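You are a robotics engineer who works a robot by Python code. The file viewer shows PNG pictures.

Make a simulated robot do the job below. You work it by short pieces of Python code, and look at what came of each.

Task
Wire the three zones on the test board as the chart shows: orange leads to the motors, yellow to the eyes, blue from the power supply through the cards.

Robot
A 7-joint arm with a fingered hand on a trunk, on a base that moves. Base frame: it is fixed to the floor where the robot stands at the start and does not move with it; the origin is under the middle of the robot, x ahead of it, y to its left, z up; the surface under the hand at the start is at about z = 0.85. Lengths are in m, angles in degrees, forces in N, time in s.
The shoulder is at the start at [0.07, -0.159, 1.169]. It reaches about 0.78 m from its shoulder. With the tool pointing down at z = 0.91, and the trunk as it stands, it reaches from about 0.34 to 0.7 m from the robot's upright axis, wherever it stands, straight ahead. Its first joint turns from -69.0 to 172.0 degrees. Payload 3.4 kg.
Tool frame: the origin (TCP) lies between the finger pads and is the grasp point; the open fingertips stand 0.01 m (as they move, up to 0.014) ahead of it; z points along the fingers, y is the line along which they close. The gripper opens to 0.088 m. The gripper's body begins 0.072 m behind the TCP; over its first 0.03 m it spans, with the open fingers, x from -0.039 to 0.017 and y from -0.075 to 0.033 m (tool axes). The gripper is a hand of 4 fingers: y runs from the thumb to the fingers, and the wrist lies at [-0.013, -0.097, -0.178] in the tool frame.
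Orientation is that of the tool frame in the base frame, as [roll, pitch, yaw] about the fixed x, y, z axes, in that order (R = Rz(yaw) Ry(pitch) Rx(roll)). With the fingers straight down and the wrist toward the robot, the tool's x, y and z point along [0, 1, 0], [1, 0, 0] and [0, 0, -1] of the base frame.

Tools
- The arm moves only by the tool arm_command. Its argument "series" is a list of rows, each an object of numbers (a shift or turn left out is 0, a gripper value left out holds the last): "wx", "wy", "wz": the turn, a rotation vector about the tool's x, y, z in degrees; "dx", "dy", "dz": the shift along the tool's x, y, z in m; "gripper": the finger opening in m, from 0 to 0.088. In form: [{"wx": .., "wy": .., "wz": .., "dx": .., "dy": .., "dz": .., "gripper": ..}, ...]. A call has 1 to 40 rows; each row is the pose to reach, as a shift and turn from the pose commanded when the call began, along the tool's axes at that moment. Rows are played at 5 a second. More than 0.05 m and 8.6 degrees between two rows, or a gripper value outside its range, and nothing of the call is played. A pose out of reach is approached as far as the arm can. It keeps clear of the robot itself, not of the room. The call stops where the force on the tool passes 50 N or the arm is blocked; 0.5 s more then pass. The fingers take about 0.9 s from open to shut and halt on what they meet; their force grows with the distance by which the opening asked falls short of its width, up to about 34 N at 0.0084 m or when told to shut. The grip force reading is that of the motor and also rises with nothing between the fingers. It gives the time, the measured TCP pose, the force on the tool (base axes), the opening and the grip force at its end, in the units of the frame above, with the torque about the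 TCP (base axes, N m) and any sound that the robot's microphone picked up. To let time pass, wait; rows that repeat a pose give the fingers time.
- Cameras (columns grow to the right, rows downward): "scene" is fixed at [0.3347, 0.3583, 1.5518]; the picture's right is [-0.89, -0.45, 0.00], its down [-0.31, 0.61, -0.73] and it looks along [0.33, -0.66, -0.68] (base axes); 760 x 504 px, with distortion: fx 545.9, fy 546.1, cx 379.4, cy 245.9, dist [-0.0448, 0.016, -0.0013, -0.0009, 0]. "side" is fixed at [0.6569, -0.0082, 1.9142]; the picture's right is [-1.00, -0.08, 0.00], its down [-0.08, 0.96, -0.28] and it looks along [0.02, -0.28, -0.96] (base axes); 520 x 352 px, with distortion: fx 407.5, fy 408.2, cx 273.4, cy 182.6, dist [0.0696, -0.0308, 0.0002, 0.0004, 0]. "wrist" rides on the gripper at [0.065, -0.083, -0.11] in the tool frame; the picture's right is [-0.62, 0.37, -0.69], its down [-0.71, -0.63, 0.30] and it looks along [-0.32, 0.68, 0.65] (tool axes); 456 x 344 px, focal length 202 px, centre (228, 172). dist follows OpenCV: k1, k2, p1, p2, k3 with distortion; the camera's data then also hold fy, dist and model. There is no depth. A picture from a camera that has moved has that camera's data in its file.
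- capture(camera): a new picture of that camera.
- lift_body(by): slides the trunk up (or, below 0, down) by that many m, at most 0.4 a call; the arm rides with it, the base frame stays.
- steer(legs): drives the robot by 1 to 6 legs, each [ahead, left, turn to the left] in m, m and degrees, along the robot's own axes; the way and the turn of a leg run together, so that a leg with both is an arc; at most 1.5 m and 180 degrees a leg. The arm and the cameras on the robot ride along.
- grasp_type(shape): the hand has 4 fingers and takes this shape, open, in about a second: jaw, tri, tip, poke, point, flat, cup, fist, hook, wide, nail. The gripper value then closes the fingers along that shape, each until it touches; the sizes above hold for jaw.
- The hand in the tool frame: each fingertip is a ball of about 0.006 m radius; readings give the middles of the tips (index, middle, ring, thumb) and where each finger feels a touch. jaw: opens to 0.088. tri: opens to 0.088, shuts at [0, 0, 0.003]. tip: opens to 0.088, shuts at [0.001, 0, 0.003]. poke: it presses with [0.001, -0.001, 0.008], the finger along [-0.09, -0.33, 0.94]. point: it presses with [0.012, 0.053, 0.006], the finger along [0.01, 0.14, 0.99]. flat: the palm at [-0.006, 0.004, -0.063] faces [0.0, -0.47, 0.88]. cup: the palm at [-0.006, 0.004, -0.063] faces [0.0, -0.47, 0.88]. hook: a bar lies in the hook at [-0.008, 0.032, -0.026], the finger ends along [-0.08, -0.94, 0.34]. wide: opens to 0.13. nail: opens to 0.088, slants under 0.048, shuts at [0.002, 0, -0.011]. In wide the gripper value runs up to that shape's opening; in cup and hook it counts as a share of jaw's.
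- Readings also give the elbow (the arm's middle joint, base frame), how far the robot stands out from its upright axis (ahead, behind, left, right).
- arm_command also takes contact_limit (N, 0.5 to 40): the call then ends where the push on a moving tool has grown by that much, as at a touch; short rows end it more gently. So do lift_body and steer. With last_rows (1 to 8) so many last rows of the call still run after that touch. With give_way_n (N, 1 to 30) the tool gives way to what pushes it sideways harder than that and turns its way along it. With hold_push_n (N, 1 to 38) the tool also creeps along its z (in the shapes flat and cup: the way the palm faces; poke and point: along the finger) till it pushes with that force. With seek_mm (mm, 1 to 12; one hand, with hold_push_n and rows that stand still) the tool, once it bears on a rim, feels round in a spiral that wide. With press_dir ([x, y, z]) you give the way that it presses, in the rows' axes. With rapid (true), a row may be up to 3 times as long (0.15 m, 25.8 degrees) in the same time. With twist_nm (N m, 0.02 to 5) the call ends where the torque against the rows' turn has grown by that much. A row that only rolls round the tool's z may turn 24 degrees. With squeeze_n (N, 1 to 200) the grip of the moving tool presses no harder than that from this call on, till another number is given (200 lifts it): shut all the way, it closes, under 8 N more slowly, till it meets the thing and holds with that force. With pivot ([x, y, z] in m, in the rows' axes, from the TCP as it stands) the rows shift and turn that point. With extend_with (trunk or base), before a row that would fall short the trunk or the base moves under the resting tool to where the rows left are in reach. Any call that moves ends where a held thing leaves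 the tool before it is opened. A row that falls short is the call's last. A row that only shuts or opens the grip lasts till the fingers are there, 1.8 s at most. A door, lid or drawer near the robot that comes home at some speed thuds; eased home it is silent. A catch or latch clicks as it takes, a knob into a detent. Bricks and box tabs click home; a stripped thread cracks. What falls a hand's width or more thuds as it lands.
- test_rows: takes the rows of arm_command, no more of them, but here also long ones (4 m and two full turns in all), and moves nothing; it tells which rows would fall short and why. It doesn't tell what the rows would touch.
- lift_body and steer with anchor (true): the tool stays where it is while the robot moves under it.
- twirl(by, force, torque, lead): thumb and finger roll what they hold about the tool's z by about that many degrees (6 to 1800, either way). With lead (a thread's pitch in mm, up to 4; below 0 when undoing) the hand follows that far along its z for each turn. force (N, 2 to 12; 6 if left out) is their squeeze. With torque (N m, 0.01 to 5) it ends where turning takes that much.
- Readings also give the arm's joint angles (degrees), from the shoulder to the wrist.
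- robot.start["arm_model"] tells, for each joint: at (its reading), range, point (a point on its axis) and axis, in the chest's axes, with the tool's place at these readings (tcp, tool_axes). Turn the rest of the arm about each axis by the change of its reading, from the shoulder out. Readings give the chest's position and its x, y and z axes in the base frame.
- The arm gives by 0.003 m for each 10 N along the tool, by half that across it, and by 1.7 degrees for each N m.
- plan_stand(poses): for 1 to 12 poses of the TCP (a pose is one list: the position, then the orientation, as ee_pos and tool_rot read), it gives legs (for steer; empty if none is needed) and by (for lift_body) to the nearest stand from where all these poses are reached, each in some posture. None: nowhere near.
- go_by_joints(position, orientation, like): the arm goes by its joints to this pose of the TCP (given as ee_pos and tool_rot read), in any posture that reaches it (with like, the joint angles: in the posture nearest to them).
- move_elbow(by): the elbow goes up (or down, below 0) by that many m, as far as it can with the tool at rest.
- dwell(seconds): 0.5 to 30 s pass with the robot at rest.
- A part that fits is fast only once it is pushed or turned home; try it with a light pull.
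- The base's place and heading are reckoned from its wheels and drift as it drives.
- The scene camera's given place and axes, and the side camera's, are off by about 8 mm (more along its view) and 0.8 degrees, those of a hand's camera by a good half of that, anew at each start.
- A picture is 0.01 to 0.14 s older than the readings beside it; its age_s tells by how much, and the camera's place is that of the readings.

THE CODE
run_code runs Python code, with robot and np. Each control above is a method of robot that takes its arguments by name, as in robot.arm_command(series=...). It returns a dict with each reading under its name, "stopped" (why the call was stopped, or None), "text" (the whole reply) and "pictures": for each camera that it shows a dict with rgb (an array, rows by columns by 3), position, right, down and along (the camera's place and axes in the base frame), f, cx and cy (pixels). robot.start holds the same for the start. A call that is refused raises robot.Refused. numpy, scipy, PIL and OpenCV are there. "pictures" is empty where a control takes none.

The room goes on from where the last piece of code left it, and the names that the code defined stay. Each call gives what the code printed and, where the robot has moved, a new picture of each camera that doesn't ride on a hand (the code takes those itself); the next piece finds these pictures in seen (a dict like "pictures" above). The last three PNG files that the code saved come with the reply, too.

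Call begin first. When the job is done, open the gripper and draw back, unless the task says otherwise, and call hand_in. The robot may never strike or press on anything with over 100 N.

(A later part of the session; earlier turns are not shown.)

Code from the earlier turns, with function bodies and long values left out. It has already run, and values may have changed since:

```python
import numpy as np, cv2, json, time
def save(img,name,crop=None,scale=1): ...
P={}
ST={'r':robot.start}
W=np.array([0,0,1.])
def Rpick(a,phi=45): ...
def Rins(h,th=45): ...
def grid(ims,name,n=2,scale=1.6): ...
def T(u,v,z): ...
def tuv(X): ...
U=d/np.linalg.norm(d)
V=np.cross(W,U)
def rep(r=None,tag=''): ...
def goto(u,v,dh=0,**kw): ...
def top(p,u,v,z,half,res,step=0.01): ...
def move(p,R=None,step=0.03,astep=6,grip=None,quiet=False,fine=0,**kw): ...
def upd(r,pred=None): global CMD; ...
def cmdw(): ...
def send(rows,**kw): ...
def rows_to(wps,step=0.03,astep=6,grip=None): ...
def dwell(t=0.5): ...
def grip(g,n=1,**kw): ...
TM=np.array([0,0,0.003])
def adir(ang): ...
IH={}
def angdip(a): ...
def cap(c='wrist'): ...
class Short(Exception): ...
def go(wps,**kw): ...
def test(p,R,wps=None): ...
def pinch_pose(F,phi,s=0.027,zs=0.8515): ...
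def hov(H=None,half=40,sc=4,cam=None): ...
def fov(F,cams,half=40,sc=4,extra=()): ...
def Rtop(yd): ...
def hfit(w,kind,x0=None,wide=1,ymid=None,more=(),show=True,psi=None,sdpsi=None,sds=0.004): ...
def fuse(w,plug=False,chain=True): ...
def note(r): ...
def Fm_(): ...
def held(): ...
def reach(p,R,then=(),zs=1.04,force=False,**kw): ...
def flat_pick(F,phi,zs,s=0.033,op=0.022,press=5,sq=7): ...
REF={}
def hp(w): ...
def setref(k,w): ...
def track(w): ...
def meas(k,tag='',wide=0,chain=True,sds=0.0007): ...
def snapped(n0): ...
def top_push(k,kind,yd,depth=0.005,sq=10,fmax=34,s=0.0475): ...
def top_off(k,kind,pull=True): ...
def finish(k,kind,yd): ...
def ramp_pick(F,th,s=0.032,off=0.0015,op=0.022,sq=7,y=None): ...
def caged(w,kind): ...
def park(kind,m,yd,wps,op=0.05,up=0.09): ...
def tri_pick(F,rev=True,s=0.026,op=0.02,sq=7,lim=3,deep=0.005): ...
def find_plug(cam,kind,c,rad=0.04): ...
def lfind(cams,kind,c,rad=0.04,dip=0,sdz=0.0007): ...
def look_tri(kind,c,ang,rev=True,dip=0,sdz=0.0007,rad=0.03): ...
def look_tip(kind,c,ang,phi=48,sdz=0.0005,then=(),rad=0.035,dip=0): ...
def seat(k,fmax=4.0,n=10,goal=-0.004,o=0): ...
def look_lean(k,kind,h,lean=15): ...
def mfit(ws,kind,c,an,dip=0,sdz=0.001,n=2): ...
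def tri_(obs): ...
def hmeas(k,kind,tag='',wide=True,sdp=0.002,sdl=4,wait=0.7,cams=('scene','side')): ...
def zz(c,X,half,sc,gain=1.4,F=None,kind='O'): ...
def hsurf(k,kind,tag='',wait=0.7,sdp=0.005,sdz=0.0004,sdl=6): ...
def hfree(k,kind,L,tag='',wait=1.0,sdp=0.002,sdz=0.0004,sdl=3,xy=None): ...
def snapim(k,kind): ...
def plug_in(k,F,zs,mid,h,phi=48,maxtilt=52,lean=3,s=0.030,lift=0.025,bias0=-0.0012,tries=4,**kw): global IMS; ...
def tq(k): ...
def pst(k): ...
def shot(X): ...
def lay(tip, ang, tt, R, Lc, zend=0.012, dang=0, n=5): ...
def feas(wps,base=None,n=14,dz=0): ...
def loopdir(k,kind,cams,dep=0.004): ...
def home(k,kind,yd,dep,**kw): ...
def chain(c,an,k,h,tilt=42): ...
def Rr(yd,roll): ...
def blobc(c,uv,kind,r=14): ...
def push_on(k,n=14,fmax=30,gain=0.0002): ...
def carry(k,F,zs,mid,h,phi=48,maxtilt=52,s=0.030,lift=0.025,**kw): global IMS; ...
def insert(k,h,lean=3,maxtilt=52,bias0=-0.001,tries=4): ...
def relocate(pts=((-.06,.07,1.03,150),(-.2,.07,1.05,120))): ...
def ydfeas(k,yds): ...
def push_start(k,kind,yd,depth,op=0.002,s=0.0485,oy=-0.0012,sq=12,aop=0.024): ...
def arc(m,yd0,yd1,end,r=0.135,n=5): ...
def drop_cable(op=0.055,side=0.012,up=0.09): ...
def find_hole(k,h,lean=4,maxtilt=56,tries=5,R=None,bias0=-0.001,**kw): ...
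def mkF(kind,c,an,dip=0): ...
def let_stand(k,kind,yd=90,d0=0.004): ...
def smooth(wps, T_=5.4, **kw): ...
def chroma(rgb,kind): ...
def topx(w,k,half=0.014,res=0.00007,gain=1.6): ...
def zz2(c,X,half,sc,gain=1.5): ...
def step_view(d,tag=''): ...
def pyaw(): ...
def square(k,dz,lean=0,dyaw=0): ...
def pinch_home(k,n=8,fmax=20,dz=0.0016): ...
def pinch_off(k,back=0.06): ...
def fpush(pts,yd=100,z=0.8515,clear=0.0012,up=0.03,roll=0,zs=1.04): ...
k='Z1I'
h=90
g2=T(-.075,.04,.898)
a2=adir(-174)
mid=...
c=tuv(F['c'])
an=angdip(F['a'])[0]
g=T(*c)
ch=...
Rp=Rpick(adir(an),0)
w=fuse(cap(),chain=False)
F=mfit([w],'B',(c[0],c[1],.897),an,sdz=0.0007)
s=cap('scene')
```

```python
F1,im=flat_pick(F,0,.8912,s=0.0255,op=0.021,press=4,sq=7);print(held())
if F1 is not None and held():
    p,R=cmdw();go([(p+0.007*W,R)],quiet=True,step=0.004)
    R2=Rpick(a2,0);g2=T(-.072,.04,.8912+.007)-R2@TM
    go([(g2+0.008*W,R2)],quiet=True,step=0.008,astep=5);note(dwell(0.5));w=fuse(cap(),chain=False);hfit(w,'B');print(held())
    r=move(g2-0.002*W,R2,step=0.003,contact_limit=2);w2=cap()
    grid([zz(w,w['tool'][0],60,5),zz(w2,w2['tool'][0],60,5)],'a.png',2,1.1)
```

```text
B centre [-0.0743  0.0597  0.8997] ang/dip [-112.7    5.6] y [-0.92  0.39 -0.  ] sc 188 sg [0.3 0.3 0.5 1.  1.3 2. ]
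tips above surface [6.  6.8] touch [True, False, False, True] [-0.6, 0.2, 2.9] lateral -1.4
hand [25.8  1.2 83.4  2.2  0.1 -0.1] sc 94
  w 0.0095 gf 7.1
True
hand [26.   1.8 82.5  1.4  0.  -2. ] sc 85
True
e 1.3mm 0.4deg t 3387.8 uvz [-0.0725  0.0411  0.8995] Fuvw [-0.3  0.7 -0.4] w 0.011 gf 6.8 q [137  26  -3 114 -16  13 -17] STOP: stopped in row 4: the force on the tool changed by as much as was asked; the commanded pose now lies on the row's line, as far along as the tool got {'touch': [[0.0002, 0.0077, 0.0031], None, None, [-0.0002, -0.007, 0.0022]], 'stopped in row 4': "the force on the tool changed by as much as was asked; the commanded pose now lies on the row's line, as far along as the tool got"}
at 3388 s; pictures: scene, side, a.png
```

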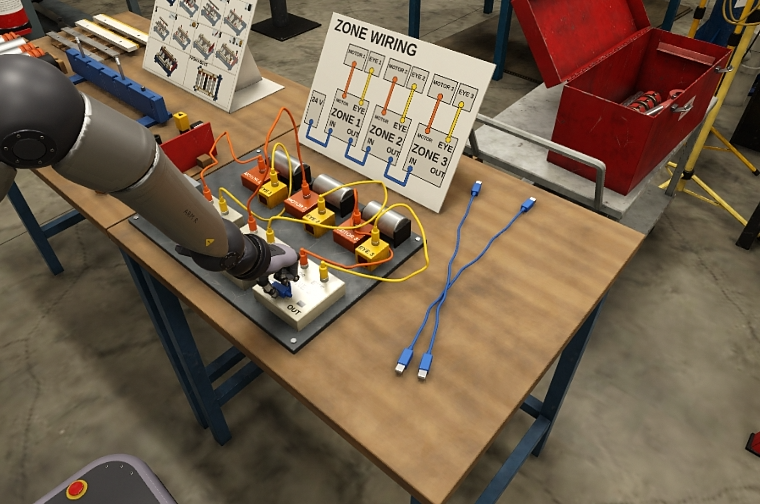

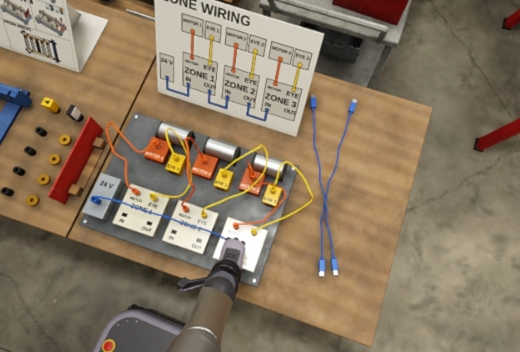

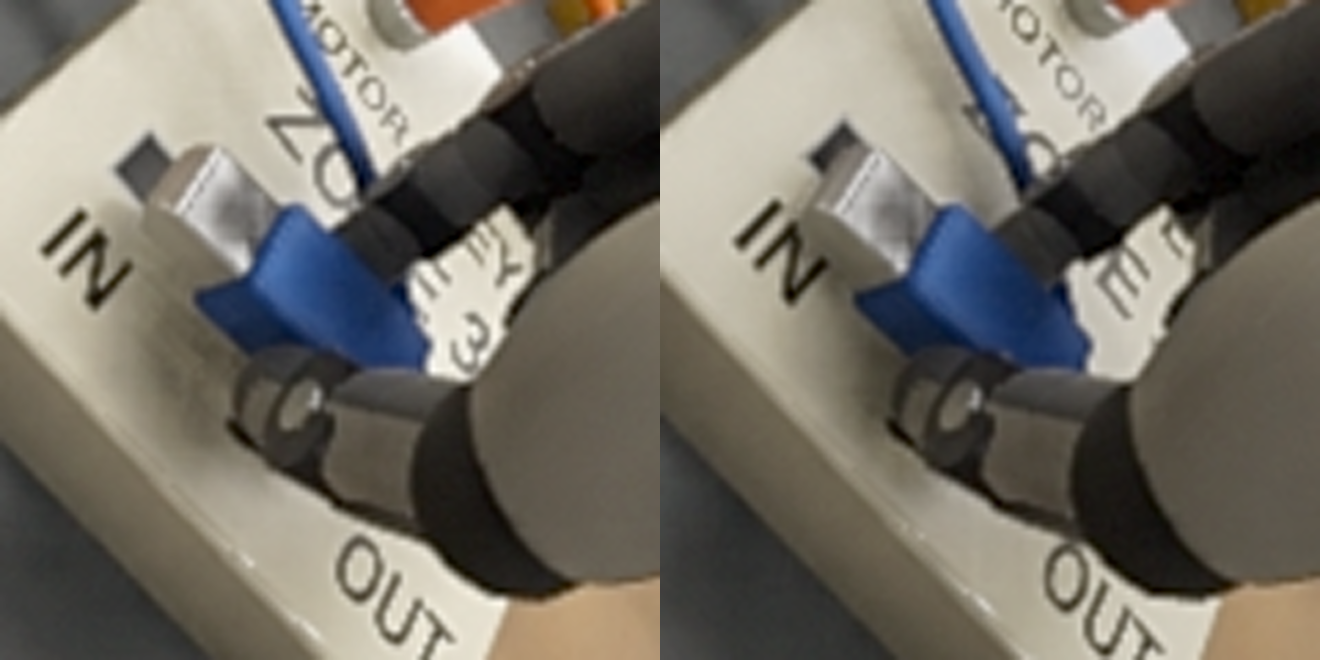

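```python
def pivot(an,phi0,phi1,push=2.5,n=12):
    p,R=cmdw();X=p+R@TM;wps=[]
    for ph in np.linspace(phi0,phi1,n+1)[1:]:
        Rk=Rpick(adir(an),ph);wps.append((X-Rk@TM,Rk))
    t=test(None,None,wps)
    if not t.startswith('every'): raise Short(t)
    rows=rows_to(wps,0.03,8.5);rows=[dict(dz=0)]*2+rows+[rows[-1]]*2
    return note(send(rows,hold_push_n=push,press_dir=[float(t) for t in R.T@-W]))
ims=[]
for p0_,p1_ in((0,25),(25,50)):
    r=pivot(-174,p0_,p1_,n=8);rep(r);w=cap();IH['h'][2]=90-p1_;IH['psi0']=0;IH['sdpsi']=2;hfit(w,'B');ims.append(hov(half=50,sc=5))
    if not held(): break
grid(ims,'a.png',2,1.2)
```

```text
t 3390.4 uvz [-0.0714  0.0405  0.9013] Fuvw [0.  0.8 3.3] w 0.0111 gf 6.8 q [129  60  16 102 -25 -11 -23]   {'mean force': [-0.06, -0.58, 3.74], 'touch': [[0.0001, 0.0078, 0.0029], None, None, [-0.0004, -0.0067, 0.0023]]}
hand [26.1  2.  66.1 -1.5 -0.1 -1.7] sc 142
 t 3393.1 uvz [-0.0698  0.0396  0.9002] Fuvw [-0.3 -1.1  1.1] w 0.0109 gf 6.9 q [ 98  70  47  87   0 -34 -44]   {'mean force': [0.49, 0.07, 2.43], 'touch': [[-0.0002, 0.0077, 0.0026], None, None, [0.0006, -0.0073, 0.0027]]}
hand [26.1  3.  48.4 -1.9  0.1 -1.8] sc 61
at 3393 s; pictures: scene, side, a.png
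```

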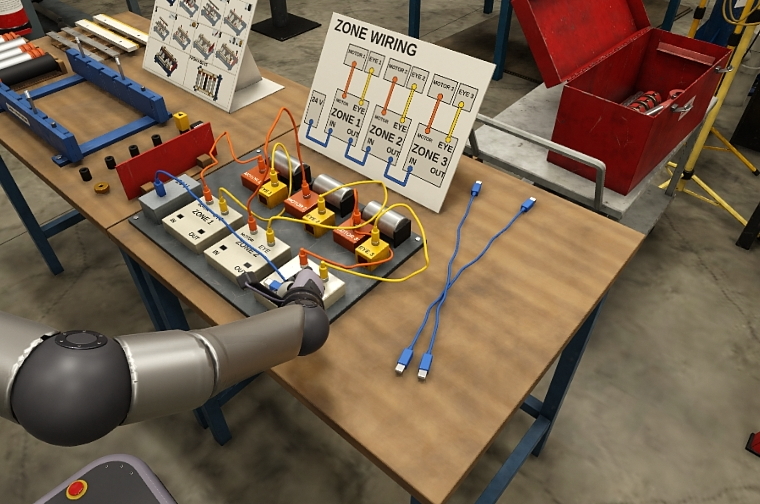

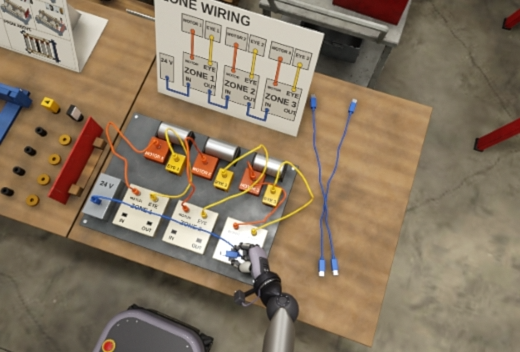

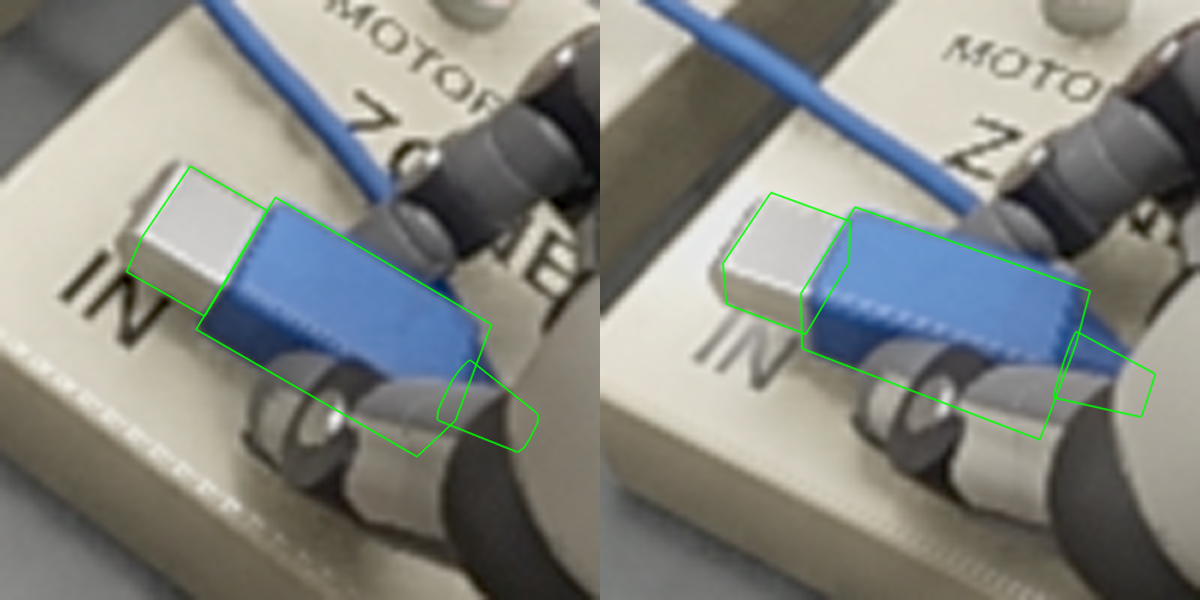

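```python
p,R=cmdw();pd=[float(t) for t in R.T@-W]
r=note(upd(robot.arm_command(series=[dict(gripper=0.0175)]*4,hold_push_n=3,press_dir=pd)));rep(r);w1=cap()
r=grip(0.0,2,squeeze_n=9);rep(r);w=cap();IH['h'][2]=41;IH['h'][1]=0.001;hfit(w,'B');print(ST['r']['fingertips'])
grid([zz(w1,w1['tool'][0],50,5),hov(half=50,sc=5)],'a.png',2,1.2)
```

```text
t 3395.0 uvz [-0.0695  0.0398  0.8992] Fuvw [ 1.  -0.7  2.2] w 0.0185 gf 3.1 q [ 98  70  47  87   0 -34 -44]   {'mean force': [-0.05, -0.15, 1.17], 'touch': [[-0.0011, 0.0094, 0.0013], None, None, [0.0002, -0.0107, 0.0058]]}
 t 3395.9 uvz [-0.0693  0.0397  0.8993] Fuvw [ 0.9 -0.9 -0.3] w 0.013 gf 3.9 q [ 98  70  47  87   0 -34 -44]   {'mean force': [-0.12, 0.2, 1.28], 'touch': [[-0.0004, 0.0094, 0.0017], None, None, [0.0013, -0.0096, 0.0049]]}
hand [21.8  0.4 35.3  0.2 -0.   0.9] sc 26
[[0.0013, 0.0132, 0.0048], [-0.0062, -0.0027, -0.0465], [-0.0207, -0.0054, -0.0522], [0.0018, -0.0123, 0.0028]]
at 3396 s; pictures: scene, side, a.png
```

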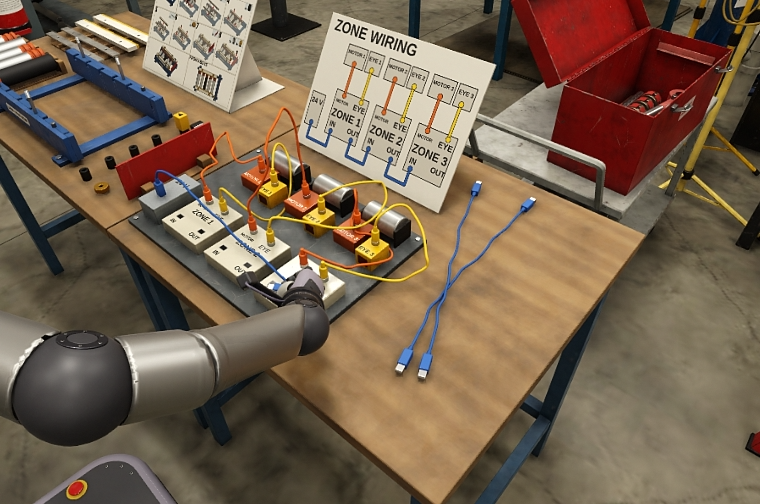

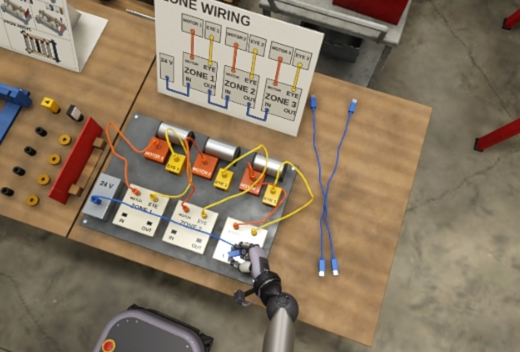

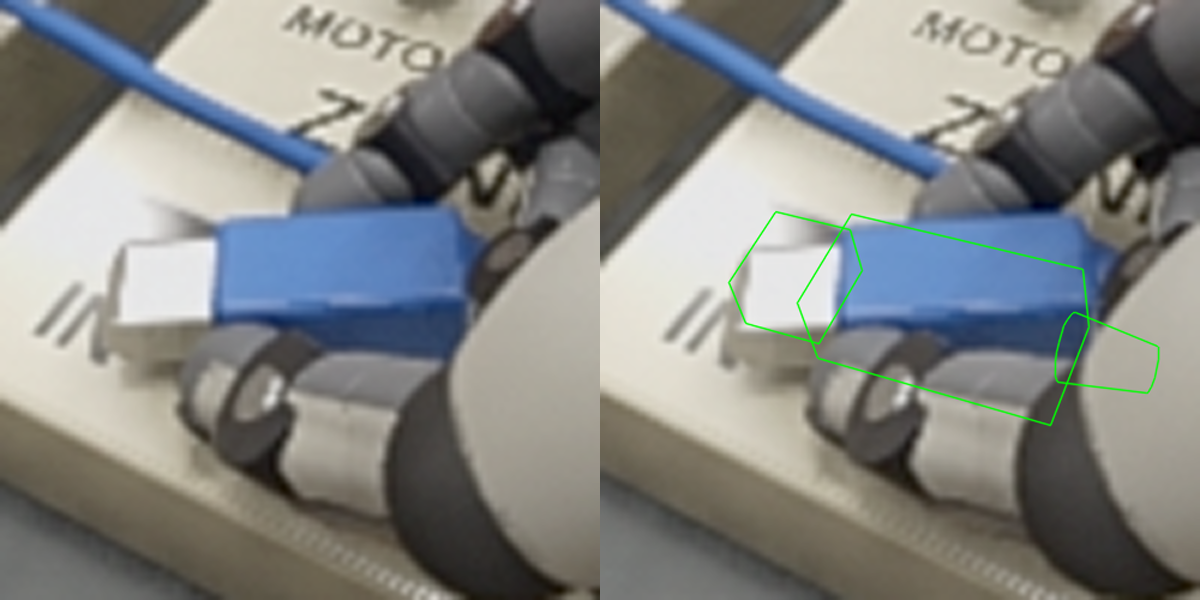

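```python
ims=[]
r=grip(0.0,4,squeeze_n=14);rep(r);w=cap();ims.append(zz(w,w['tool'][0],50,4))
r=pivot(-174,50,40,push=2,n=4);rep(r);w=cap();ims.append(zz(w,w['tool'][0],50,4))
if held():
    r=pivot(-174,40,50,push=2,n=4);rep(r);w=cap();ims.append(zz(w,w['tool'][0],50,4))
grid(ims,'a.png',3,1.2)
```

```text
t 3396.8 uvz [-0.0696  0.0397  0.899 ] Fuvw [-0.2  0.3  0.3] w 0.0148 gf 6.6 q [ 98  70  47  87   0 -34 -44]   {'mean force': [0.11, 0.24, 0.68], 'touch': [[0.0002, 0.009, 0.0019], None, None, [0.0002, -0.008, 0.0039]]}
 t 3398.7 uvz [-0.0683  0.0407  0.8993] Fuvw [-0.5 -0.5  3.8] w 0.0118 gf 14.3 q [110  70  38  94 -13 -25 -35]   {'mean force': [0.88, 0.57, 3.4], 'touch': [[-0.0002, 0.0103, 0.0042], None, None, [0.0028, -0.0073, 0.0047]]}
 t 3400.8 uvz [-0.0686  0.0407  0.8997] Fuvw [0.8 0.1 1.6] w 0.0107 gf 6.2 q [ 98  70  47  87   0 -34 -44]   {'mean force': [0.55, 0.18, 1.06], 'touch': [[-0.0001, 0.0088, 0.0032], None, None, [0.0013, -0.0079, 0.0055]]}
at 3401 s; pictures: scene, side, a.png
```

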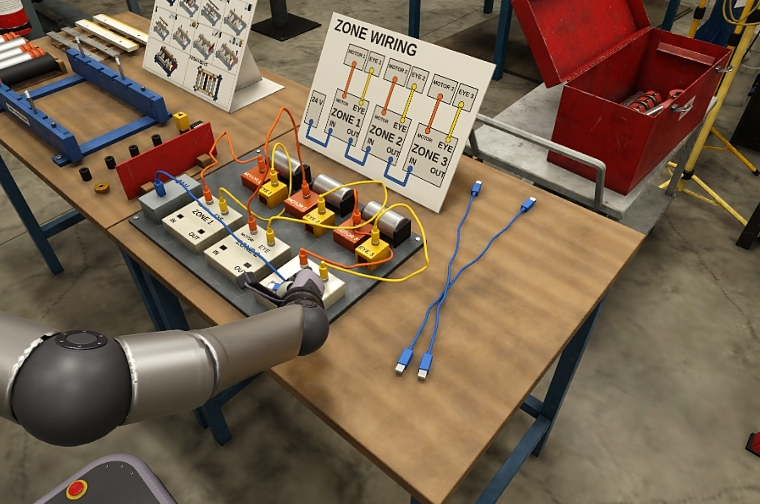

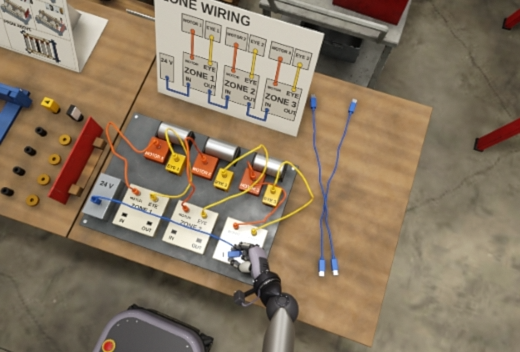

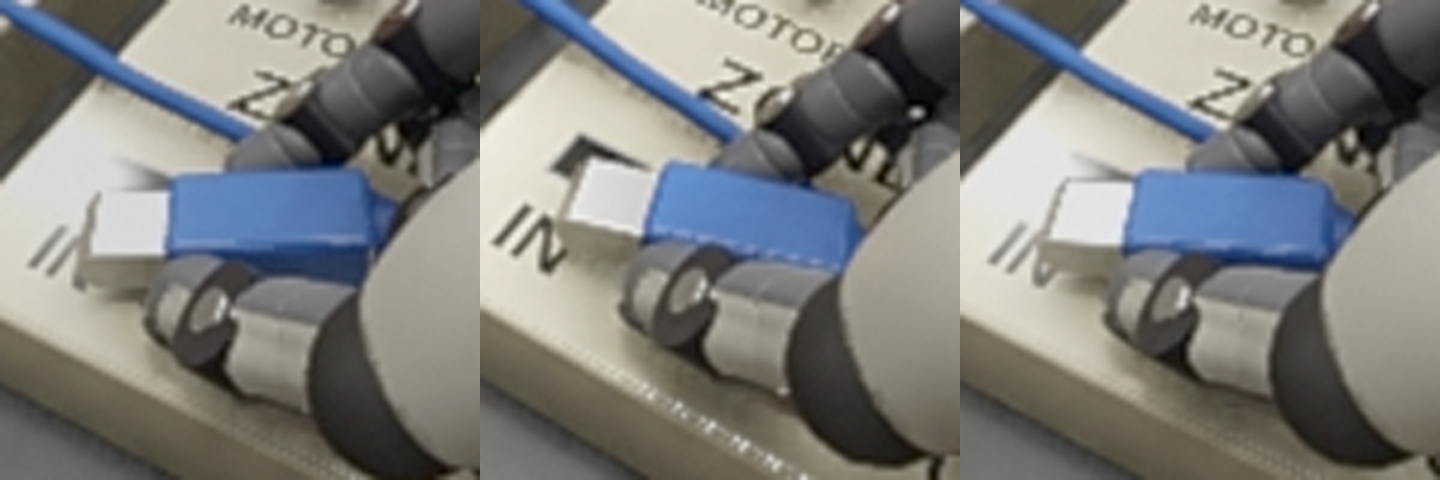

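```python
grip(0.0,2,squeeze_n=7);r=pivot(-174,50,20,push=2,n=7);rep(r);w=cap();ims=[zz(w,w['tool'][0],60,4)]
if held():
    p,R=cmdw();R2=Rpick(adir(-128),20);g3=T(-.074,.031,.8912+.007)-R2@TM
    go([(p+0.004*W,R),(g3+0.005*W,R2)],quiet=True,step=0.006,astep=4);r=move(g3-0.002*W,R2,step=0.003,contact_limit=2,quiet=True);w=cap();ims.append(zz(w,w['tool'][0],60,4))
    grip(0.023,3);p,R=cmdw();go([(p+0.05*W,R)],quiet=True,step=0.01);dwell(0.5);w=fuse(cap(),chain=False);ims.append(zz(w,T(-.074,.035,.897),60,4))
grid(ims,'a.png',3,1);save(top(w,-.075,.05,.897,.06,.0002,0.02),'b.png')
```

```text
t 3404.3 uvz [-0.0709  0.0399  0.901 ] Fuvw [-1.5 -0.5  3.9] w 0.0101 gf 7.7 q [132  55  11 105 -26  -6 -20]   {'mean force': [1.28, 0.5, 4.9], 'touch': [[-0.0001, 0.0099, 0.0036], None, None, [0.002, -0.0088, 0.0045]]}
at 3413 s; pictures: scene, side, a.png, b.png
```

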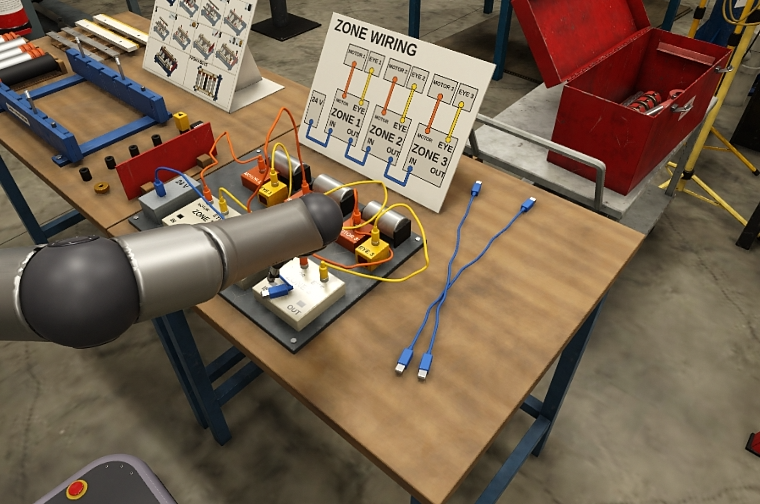

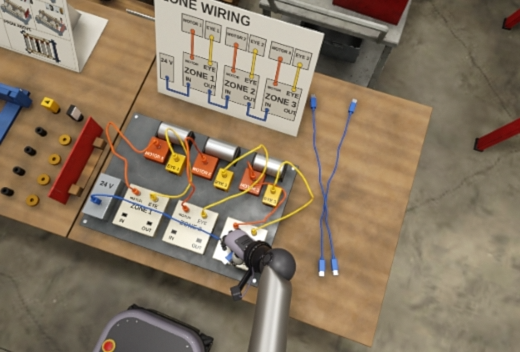

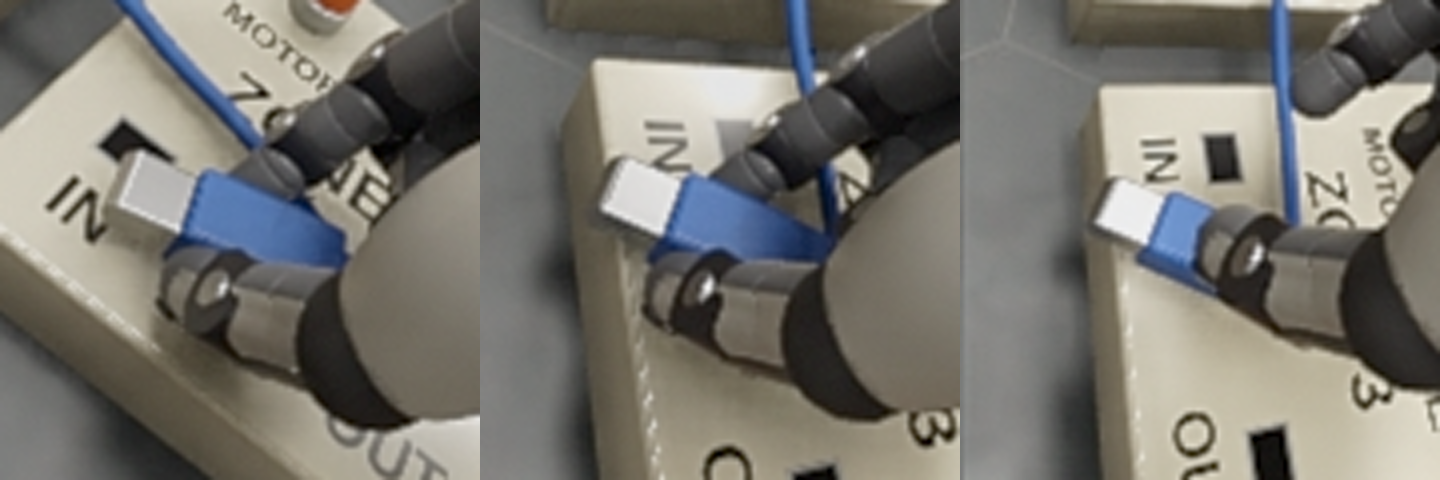

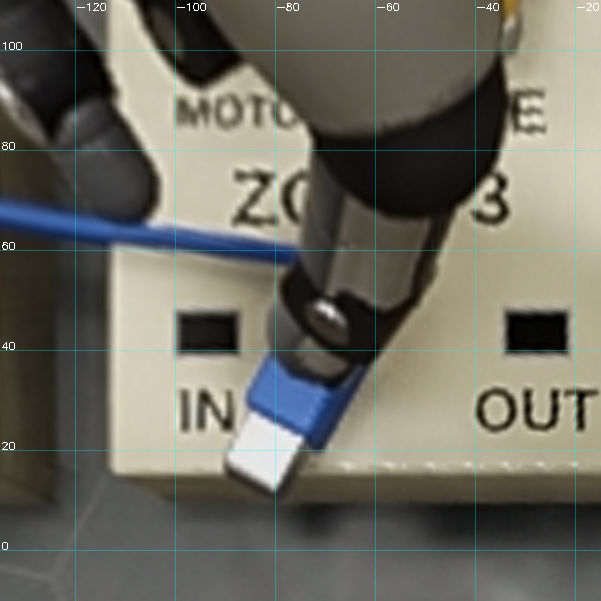

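```python
F=mfit([w],'B',(-.071,.036,.8975),-120,sdz=0.0007);an=angdip(F['a'])[0];g,Rp=pinch_pose(F,30,0.027,.8912)
go([(g+0.04*W-0.015*adir(an),Rp)],quiet=True,grip=0.021);dwell(0.5);w=fuse(cap(),chain=False);F=mfit([w],'B',tuv(F['c']),an,sdz=0.0007);ims=[cv2.resize(fov(F,[w]),(400,400))]
F1,im=flat_pick(F,30,.8912,s=0.027,op=0.021,press=3,sq=8);print(held());ims.append(cv2.resize(hov(half=50,sc=4),(400,400)))
if F1 is not None and held() and abs(IH['h'][3])<5:
    p,R=cmdw();go([(p+0.006*W,R)],quiet=True,step=0.004)
    R2=Rpick(a2,30);g2=T(-.074,.04,.8912+.007)-R2@TM
    go([(g2+0.008*W,R2)],quiet=True,step=0.008,astep=5);r=move(g2-0.001*W,R2,step=0.003,contact_limit=2,quiet=True)
    r=pivot(-174,30,53,push=2,n=7);rep(r);w=cap();IH['h'][2]=42;IH['psi0']=0;IH['sdpsi']=2.5;hfit(w,'B');ims.append(cv2.resize(hov(half=50,sc=4),(400,400)))
grid(ims,'a.png',3,1.2)
```

```text
B centre [-0.0719  0.0363  0.898 ] ang/dip [-117.3    0.7] y [-0.89  0.46  0.01] sc 124 sg [0.4 0.3 0.7 1.7 2.4 2.8]
B centre [-0.0712  0.0363  0.8983] ang/dip [-119.     0.2] y [-0.87  0.48 -0.02] sc 133 sg [0.5 0.4 0.7 1.7 3.  2.2]
B centre [-0.0714  0.0363  0.8984] ang/dip [-118.2    0.1] y [-0.88  0.47 -0.01] sc 112 sg [0.4 0.3 0.5 1.2 1.7 2.1]
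tips above surface [7.7 7.4] touch [False, False, False, True] [0.2, -1.2, 2.4] lateral 3.5
hand [26.4  1.6 59.2 -1.4  0.  -0.3] sc 86
  w 0.0113 gf 3.4
True
 t 3429.2 uvz [-0.0725  0.0405  0.9022] Fuvw [-0.2 -0.1  1.7] w 0.0087 gf 3.7 q [ 98  70  47  86   5 -36 -47]   {'mean force': [0.22, -0.02, 1.58], 'touch': [[-0.0002, 0.0075, 0.0026], None, None, [-0.0001, -0.0084, 0.0029]]}
hand [25.3  1.1 39.4 -3.8 -0.1  0. ] sc 64
at 3429 s; pictures: scene, side, a.png
```

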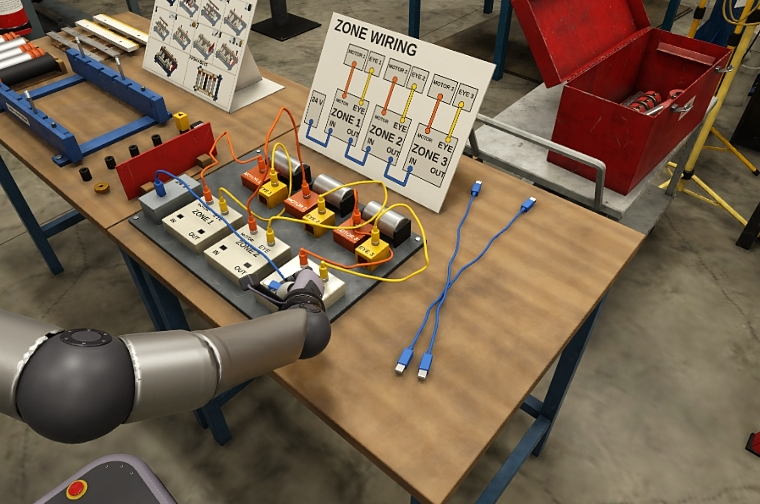

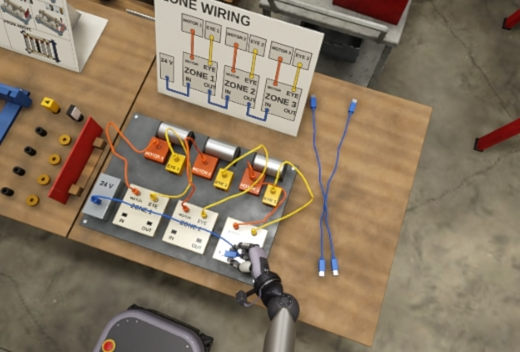

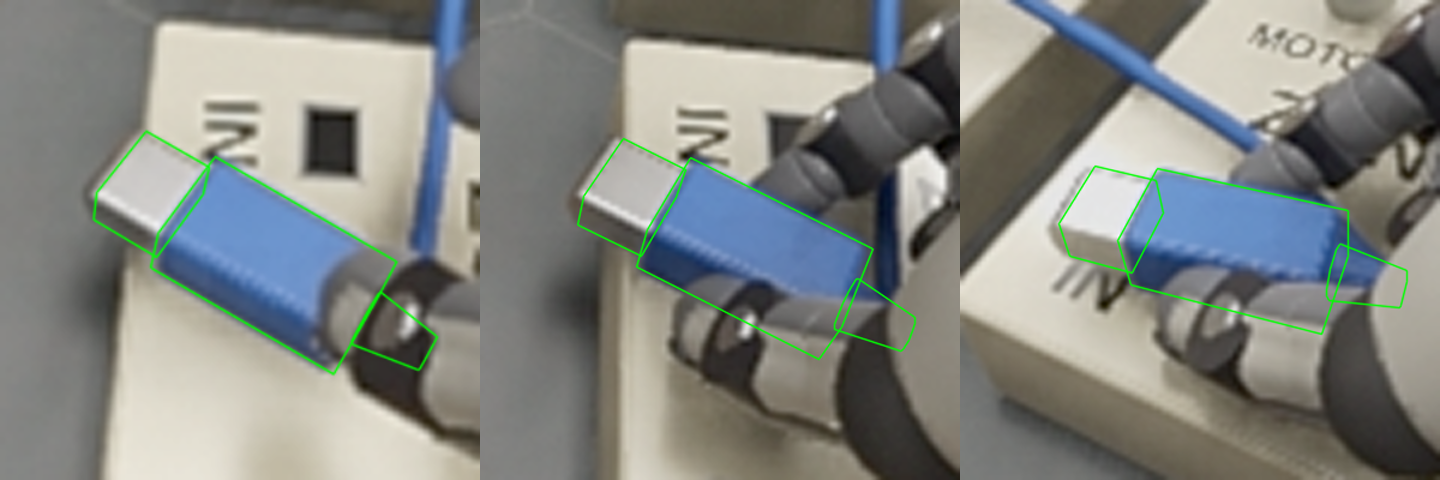

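```python
r=grip(0.0,3,squeeze_n=18);rep(r)
mid=[(T(-.085,.04,.945),Rpick(a2,45)),(T(-.13,.04,1.0),Rpick(adir(-145),15)),(T(-.21,.04,1.02),Rins(adir(70),15)),(T(-.30,.04,1.0),Rins(adir(85),32))]
print(test(None,None,mid+[(P[k]+0.06*W,Rins(adir(h),40)),(P[k]+0.015*W,Rins(adir(h),42))]))
ims=[]
for wp in mid:
    go([wp],quiet=True,step=0.012,astep=5);note(dwell(0.5));w=cap();hfit(w,'B');ims.append(cap('side')['rgb'][150:290,70:280])
    if not held(): break
grid(ims,'a.png',2,3);save(w['rgb'],'b.png',None,1.6);rep()
```

```text
t 3429.8 uvz [-0.0724  0.0404  0.902 ] Fuvw [-0.  -0.8  0.8] w 0.0068 gf 8.1 q [ 98  70  47  86   5 -36 -46]   {'mean force': [0.29, -0.22, 1.29], 'touch': [[-0.0005, 0.0078, 0.004], None, None, [-0.0004, -0.0069, 0.0035]]}
every row is in reach
hand [25.2  1.5 40.7 -2.3  0.   1.7] sc 73
hand [25.4  1.2 41.8 -1.7 -0.   3.1] sc 79
hand [25.1  1.6 39.8 -2.   0.   0.2] sc 60
hand [25.8  0.9 42.8 -2.7 -0.2 -3.1] sc 79
 t 3440.3 uvz [-0.2989  0.0404  1.0007] Fuvw [0.4 0.3 0.1] w 0.0067 gf 8.0 q [142  20  26 119 -55   5 -41]   {'mean force': [0.13, -0.09, -0.22], 'touch': [[-0.0002, 0.0078, 0.0043], None, None, [-0.0008, -0.0069, 0.0029]]}
at 3440 s; pictures: scene, side, a.png, b.png
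```

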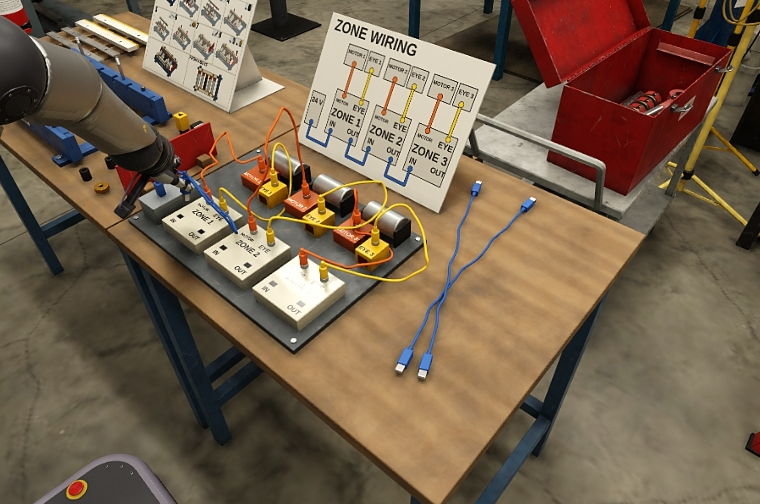

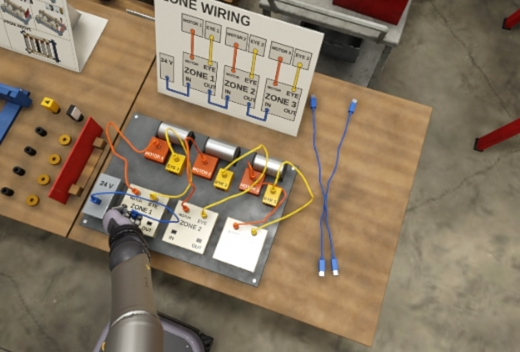

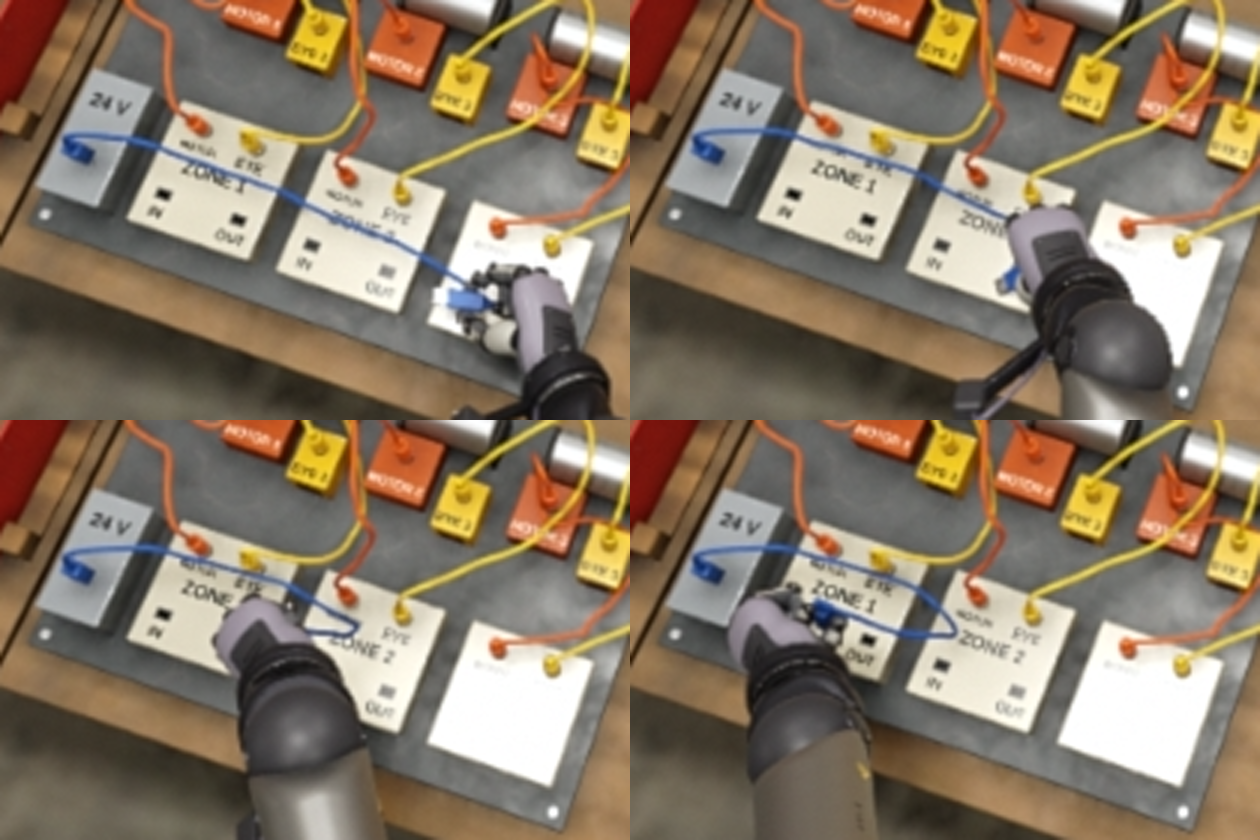

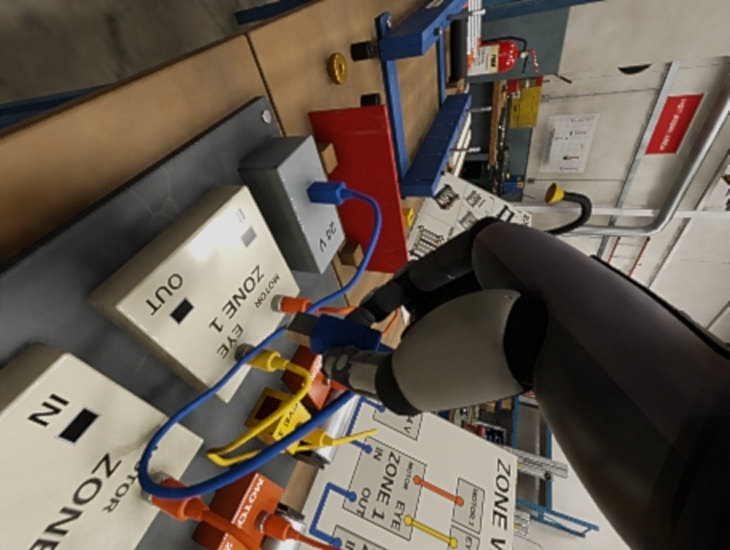

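```python
go([(P[k]+0.06*W,Rins(adir(90),40))],quiet=True,step=0.012,astep=5);IMS=[];REF.clear();IH['psi0']=-2;IH['sdpsi']=1.5
e=meas(k,'high',1,False,0.003);print(square(k,0.012));VW=[];e=step_view(0*W,'hover');print('yaw',pyaw())
if abs(pyaw())>2.5: print(square(k,0.011));e=step_view(0*W,'hover');print('yaw',pyaw())
e=step_view(0.0055*W-e,'over');print('yaw',pyaw())
grid(VW,'a.png',len(VW),0.9);save(hov(half=50,sc=6),'b.png')
```

```text
high  tip [ 1.8  1.  35.9] lean [-3.  4.] h [25.5  0.5 44.2 -2.4 -2.2] sc79 F [ 0.3  0.  -0.5] gf 8.2 2 ncc0.00
92.17930748467177
 hover tip [ 2.5  1.4 13.4] lean [-0.  2.] h [26.9  0.4 46.  -2.7 -1.5] sc83 F [ 0.3 -0.2 -0.1] gf 8.4 2 ncc0.00
yaw 0.6347206984329148
 over  tip [-1.1 -0.4  5.3] lean [-0.  2.] h [26.   0.3 45.7 -2.6 -0.6] sc72 F [-0.  -0.7 -0.3] gf 8.1 1 ncc0.00
yaw 1.6485418031518293
at 3446 s; pictures: scene, side, a.png, b.png
```

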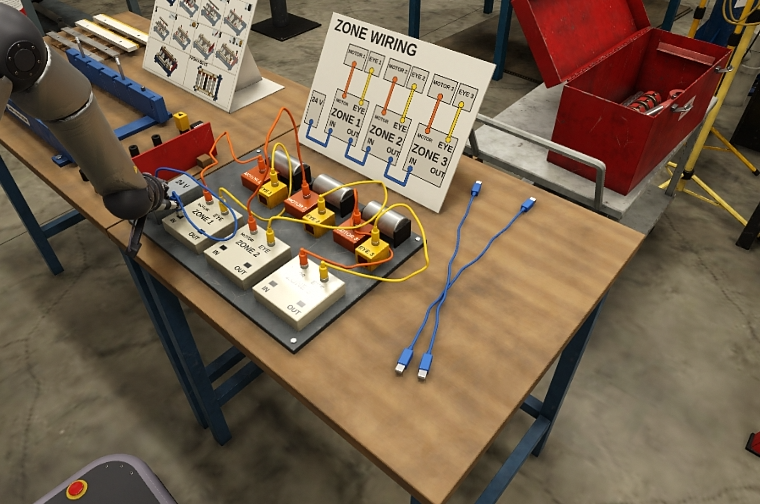

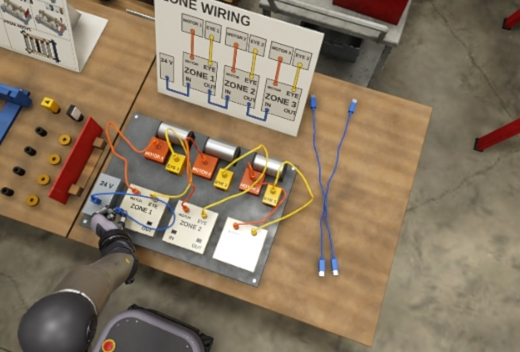

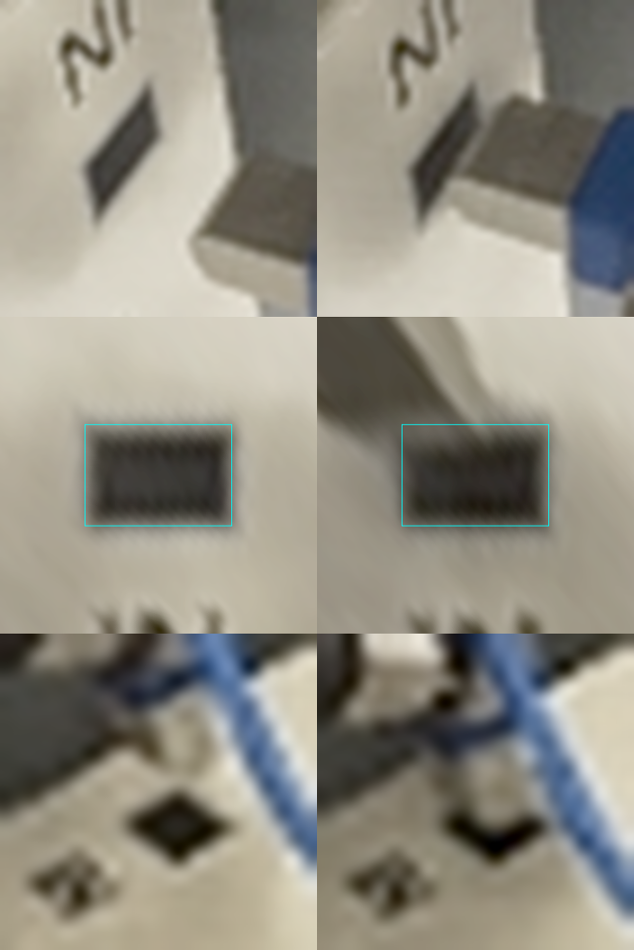

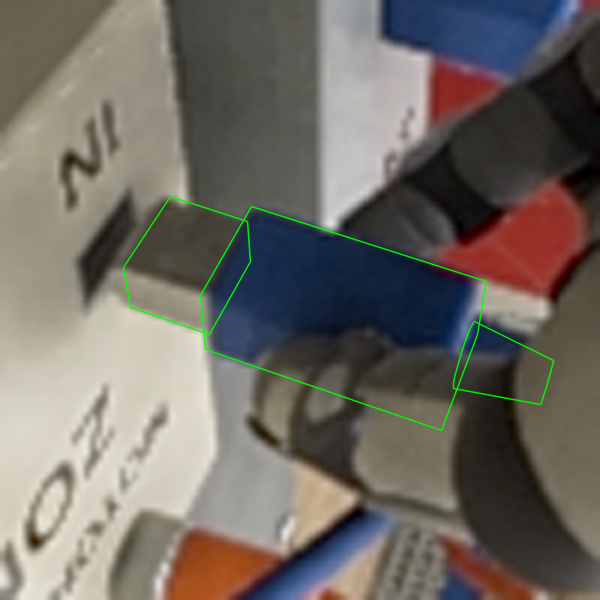

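```python
VW=[];aim=0.0004*U-0.0006*V
e=step_view((aim-e)*[1,1,0]*0.9-0.0012*W,'adj')
for i in range(4):
    e=step_view(-0.0015*W+((aim-e)*[1,1,0]*0.5 if e[2]>0.0025 else 0),'dn');print('   yaw %.1f'%pyaw())
    if Fm_()[2]>1.3: break
grid(VW,'a.png',len(VW),0.85)
```

```text
adj   tip [-0.   0.   1.6] lean [0. 1.] h [28.1  0.5 44.7 -2.3 -0.9] sc81 F [ 0.1  0.1 -0.2] gf 8.1 1 ncc0.00
 dn    tip [-0.5  0.5 -0.7] lean [ 0. -1.] h [28.6  0.7 43.3 -2.1 -0.7] sc75 F [-0.2 -0.2 -0. ] gf 7.7 1 ncc0.00
   yaw 1.4
 dn    tip [-0.6  0.3 -0.2] lean [ 1. -0.] h [27.1  0.4 44.1 -1.8 -0.8] sc81 F [ 0.3  0.  -0. ] gf 8.6 1 ncc0.00
   yaw 1.4
 dn    tip [-0.3  0.5 -0.3] lean [0. 1.] h [25.3  0.4 45.3 -2.4 -1.7] sc83 F [-0.5 -0.3  2.1] gf 14.4 1 ncc0.00
   yaw 0.4
at 3451 s; pictures: scene, side, a.png
```

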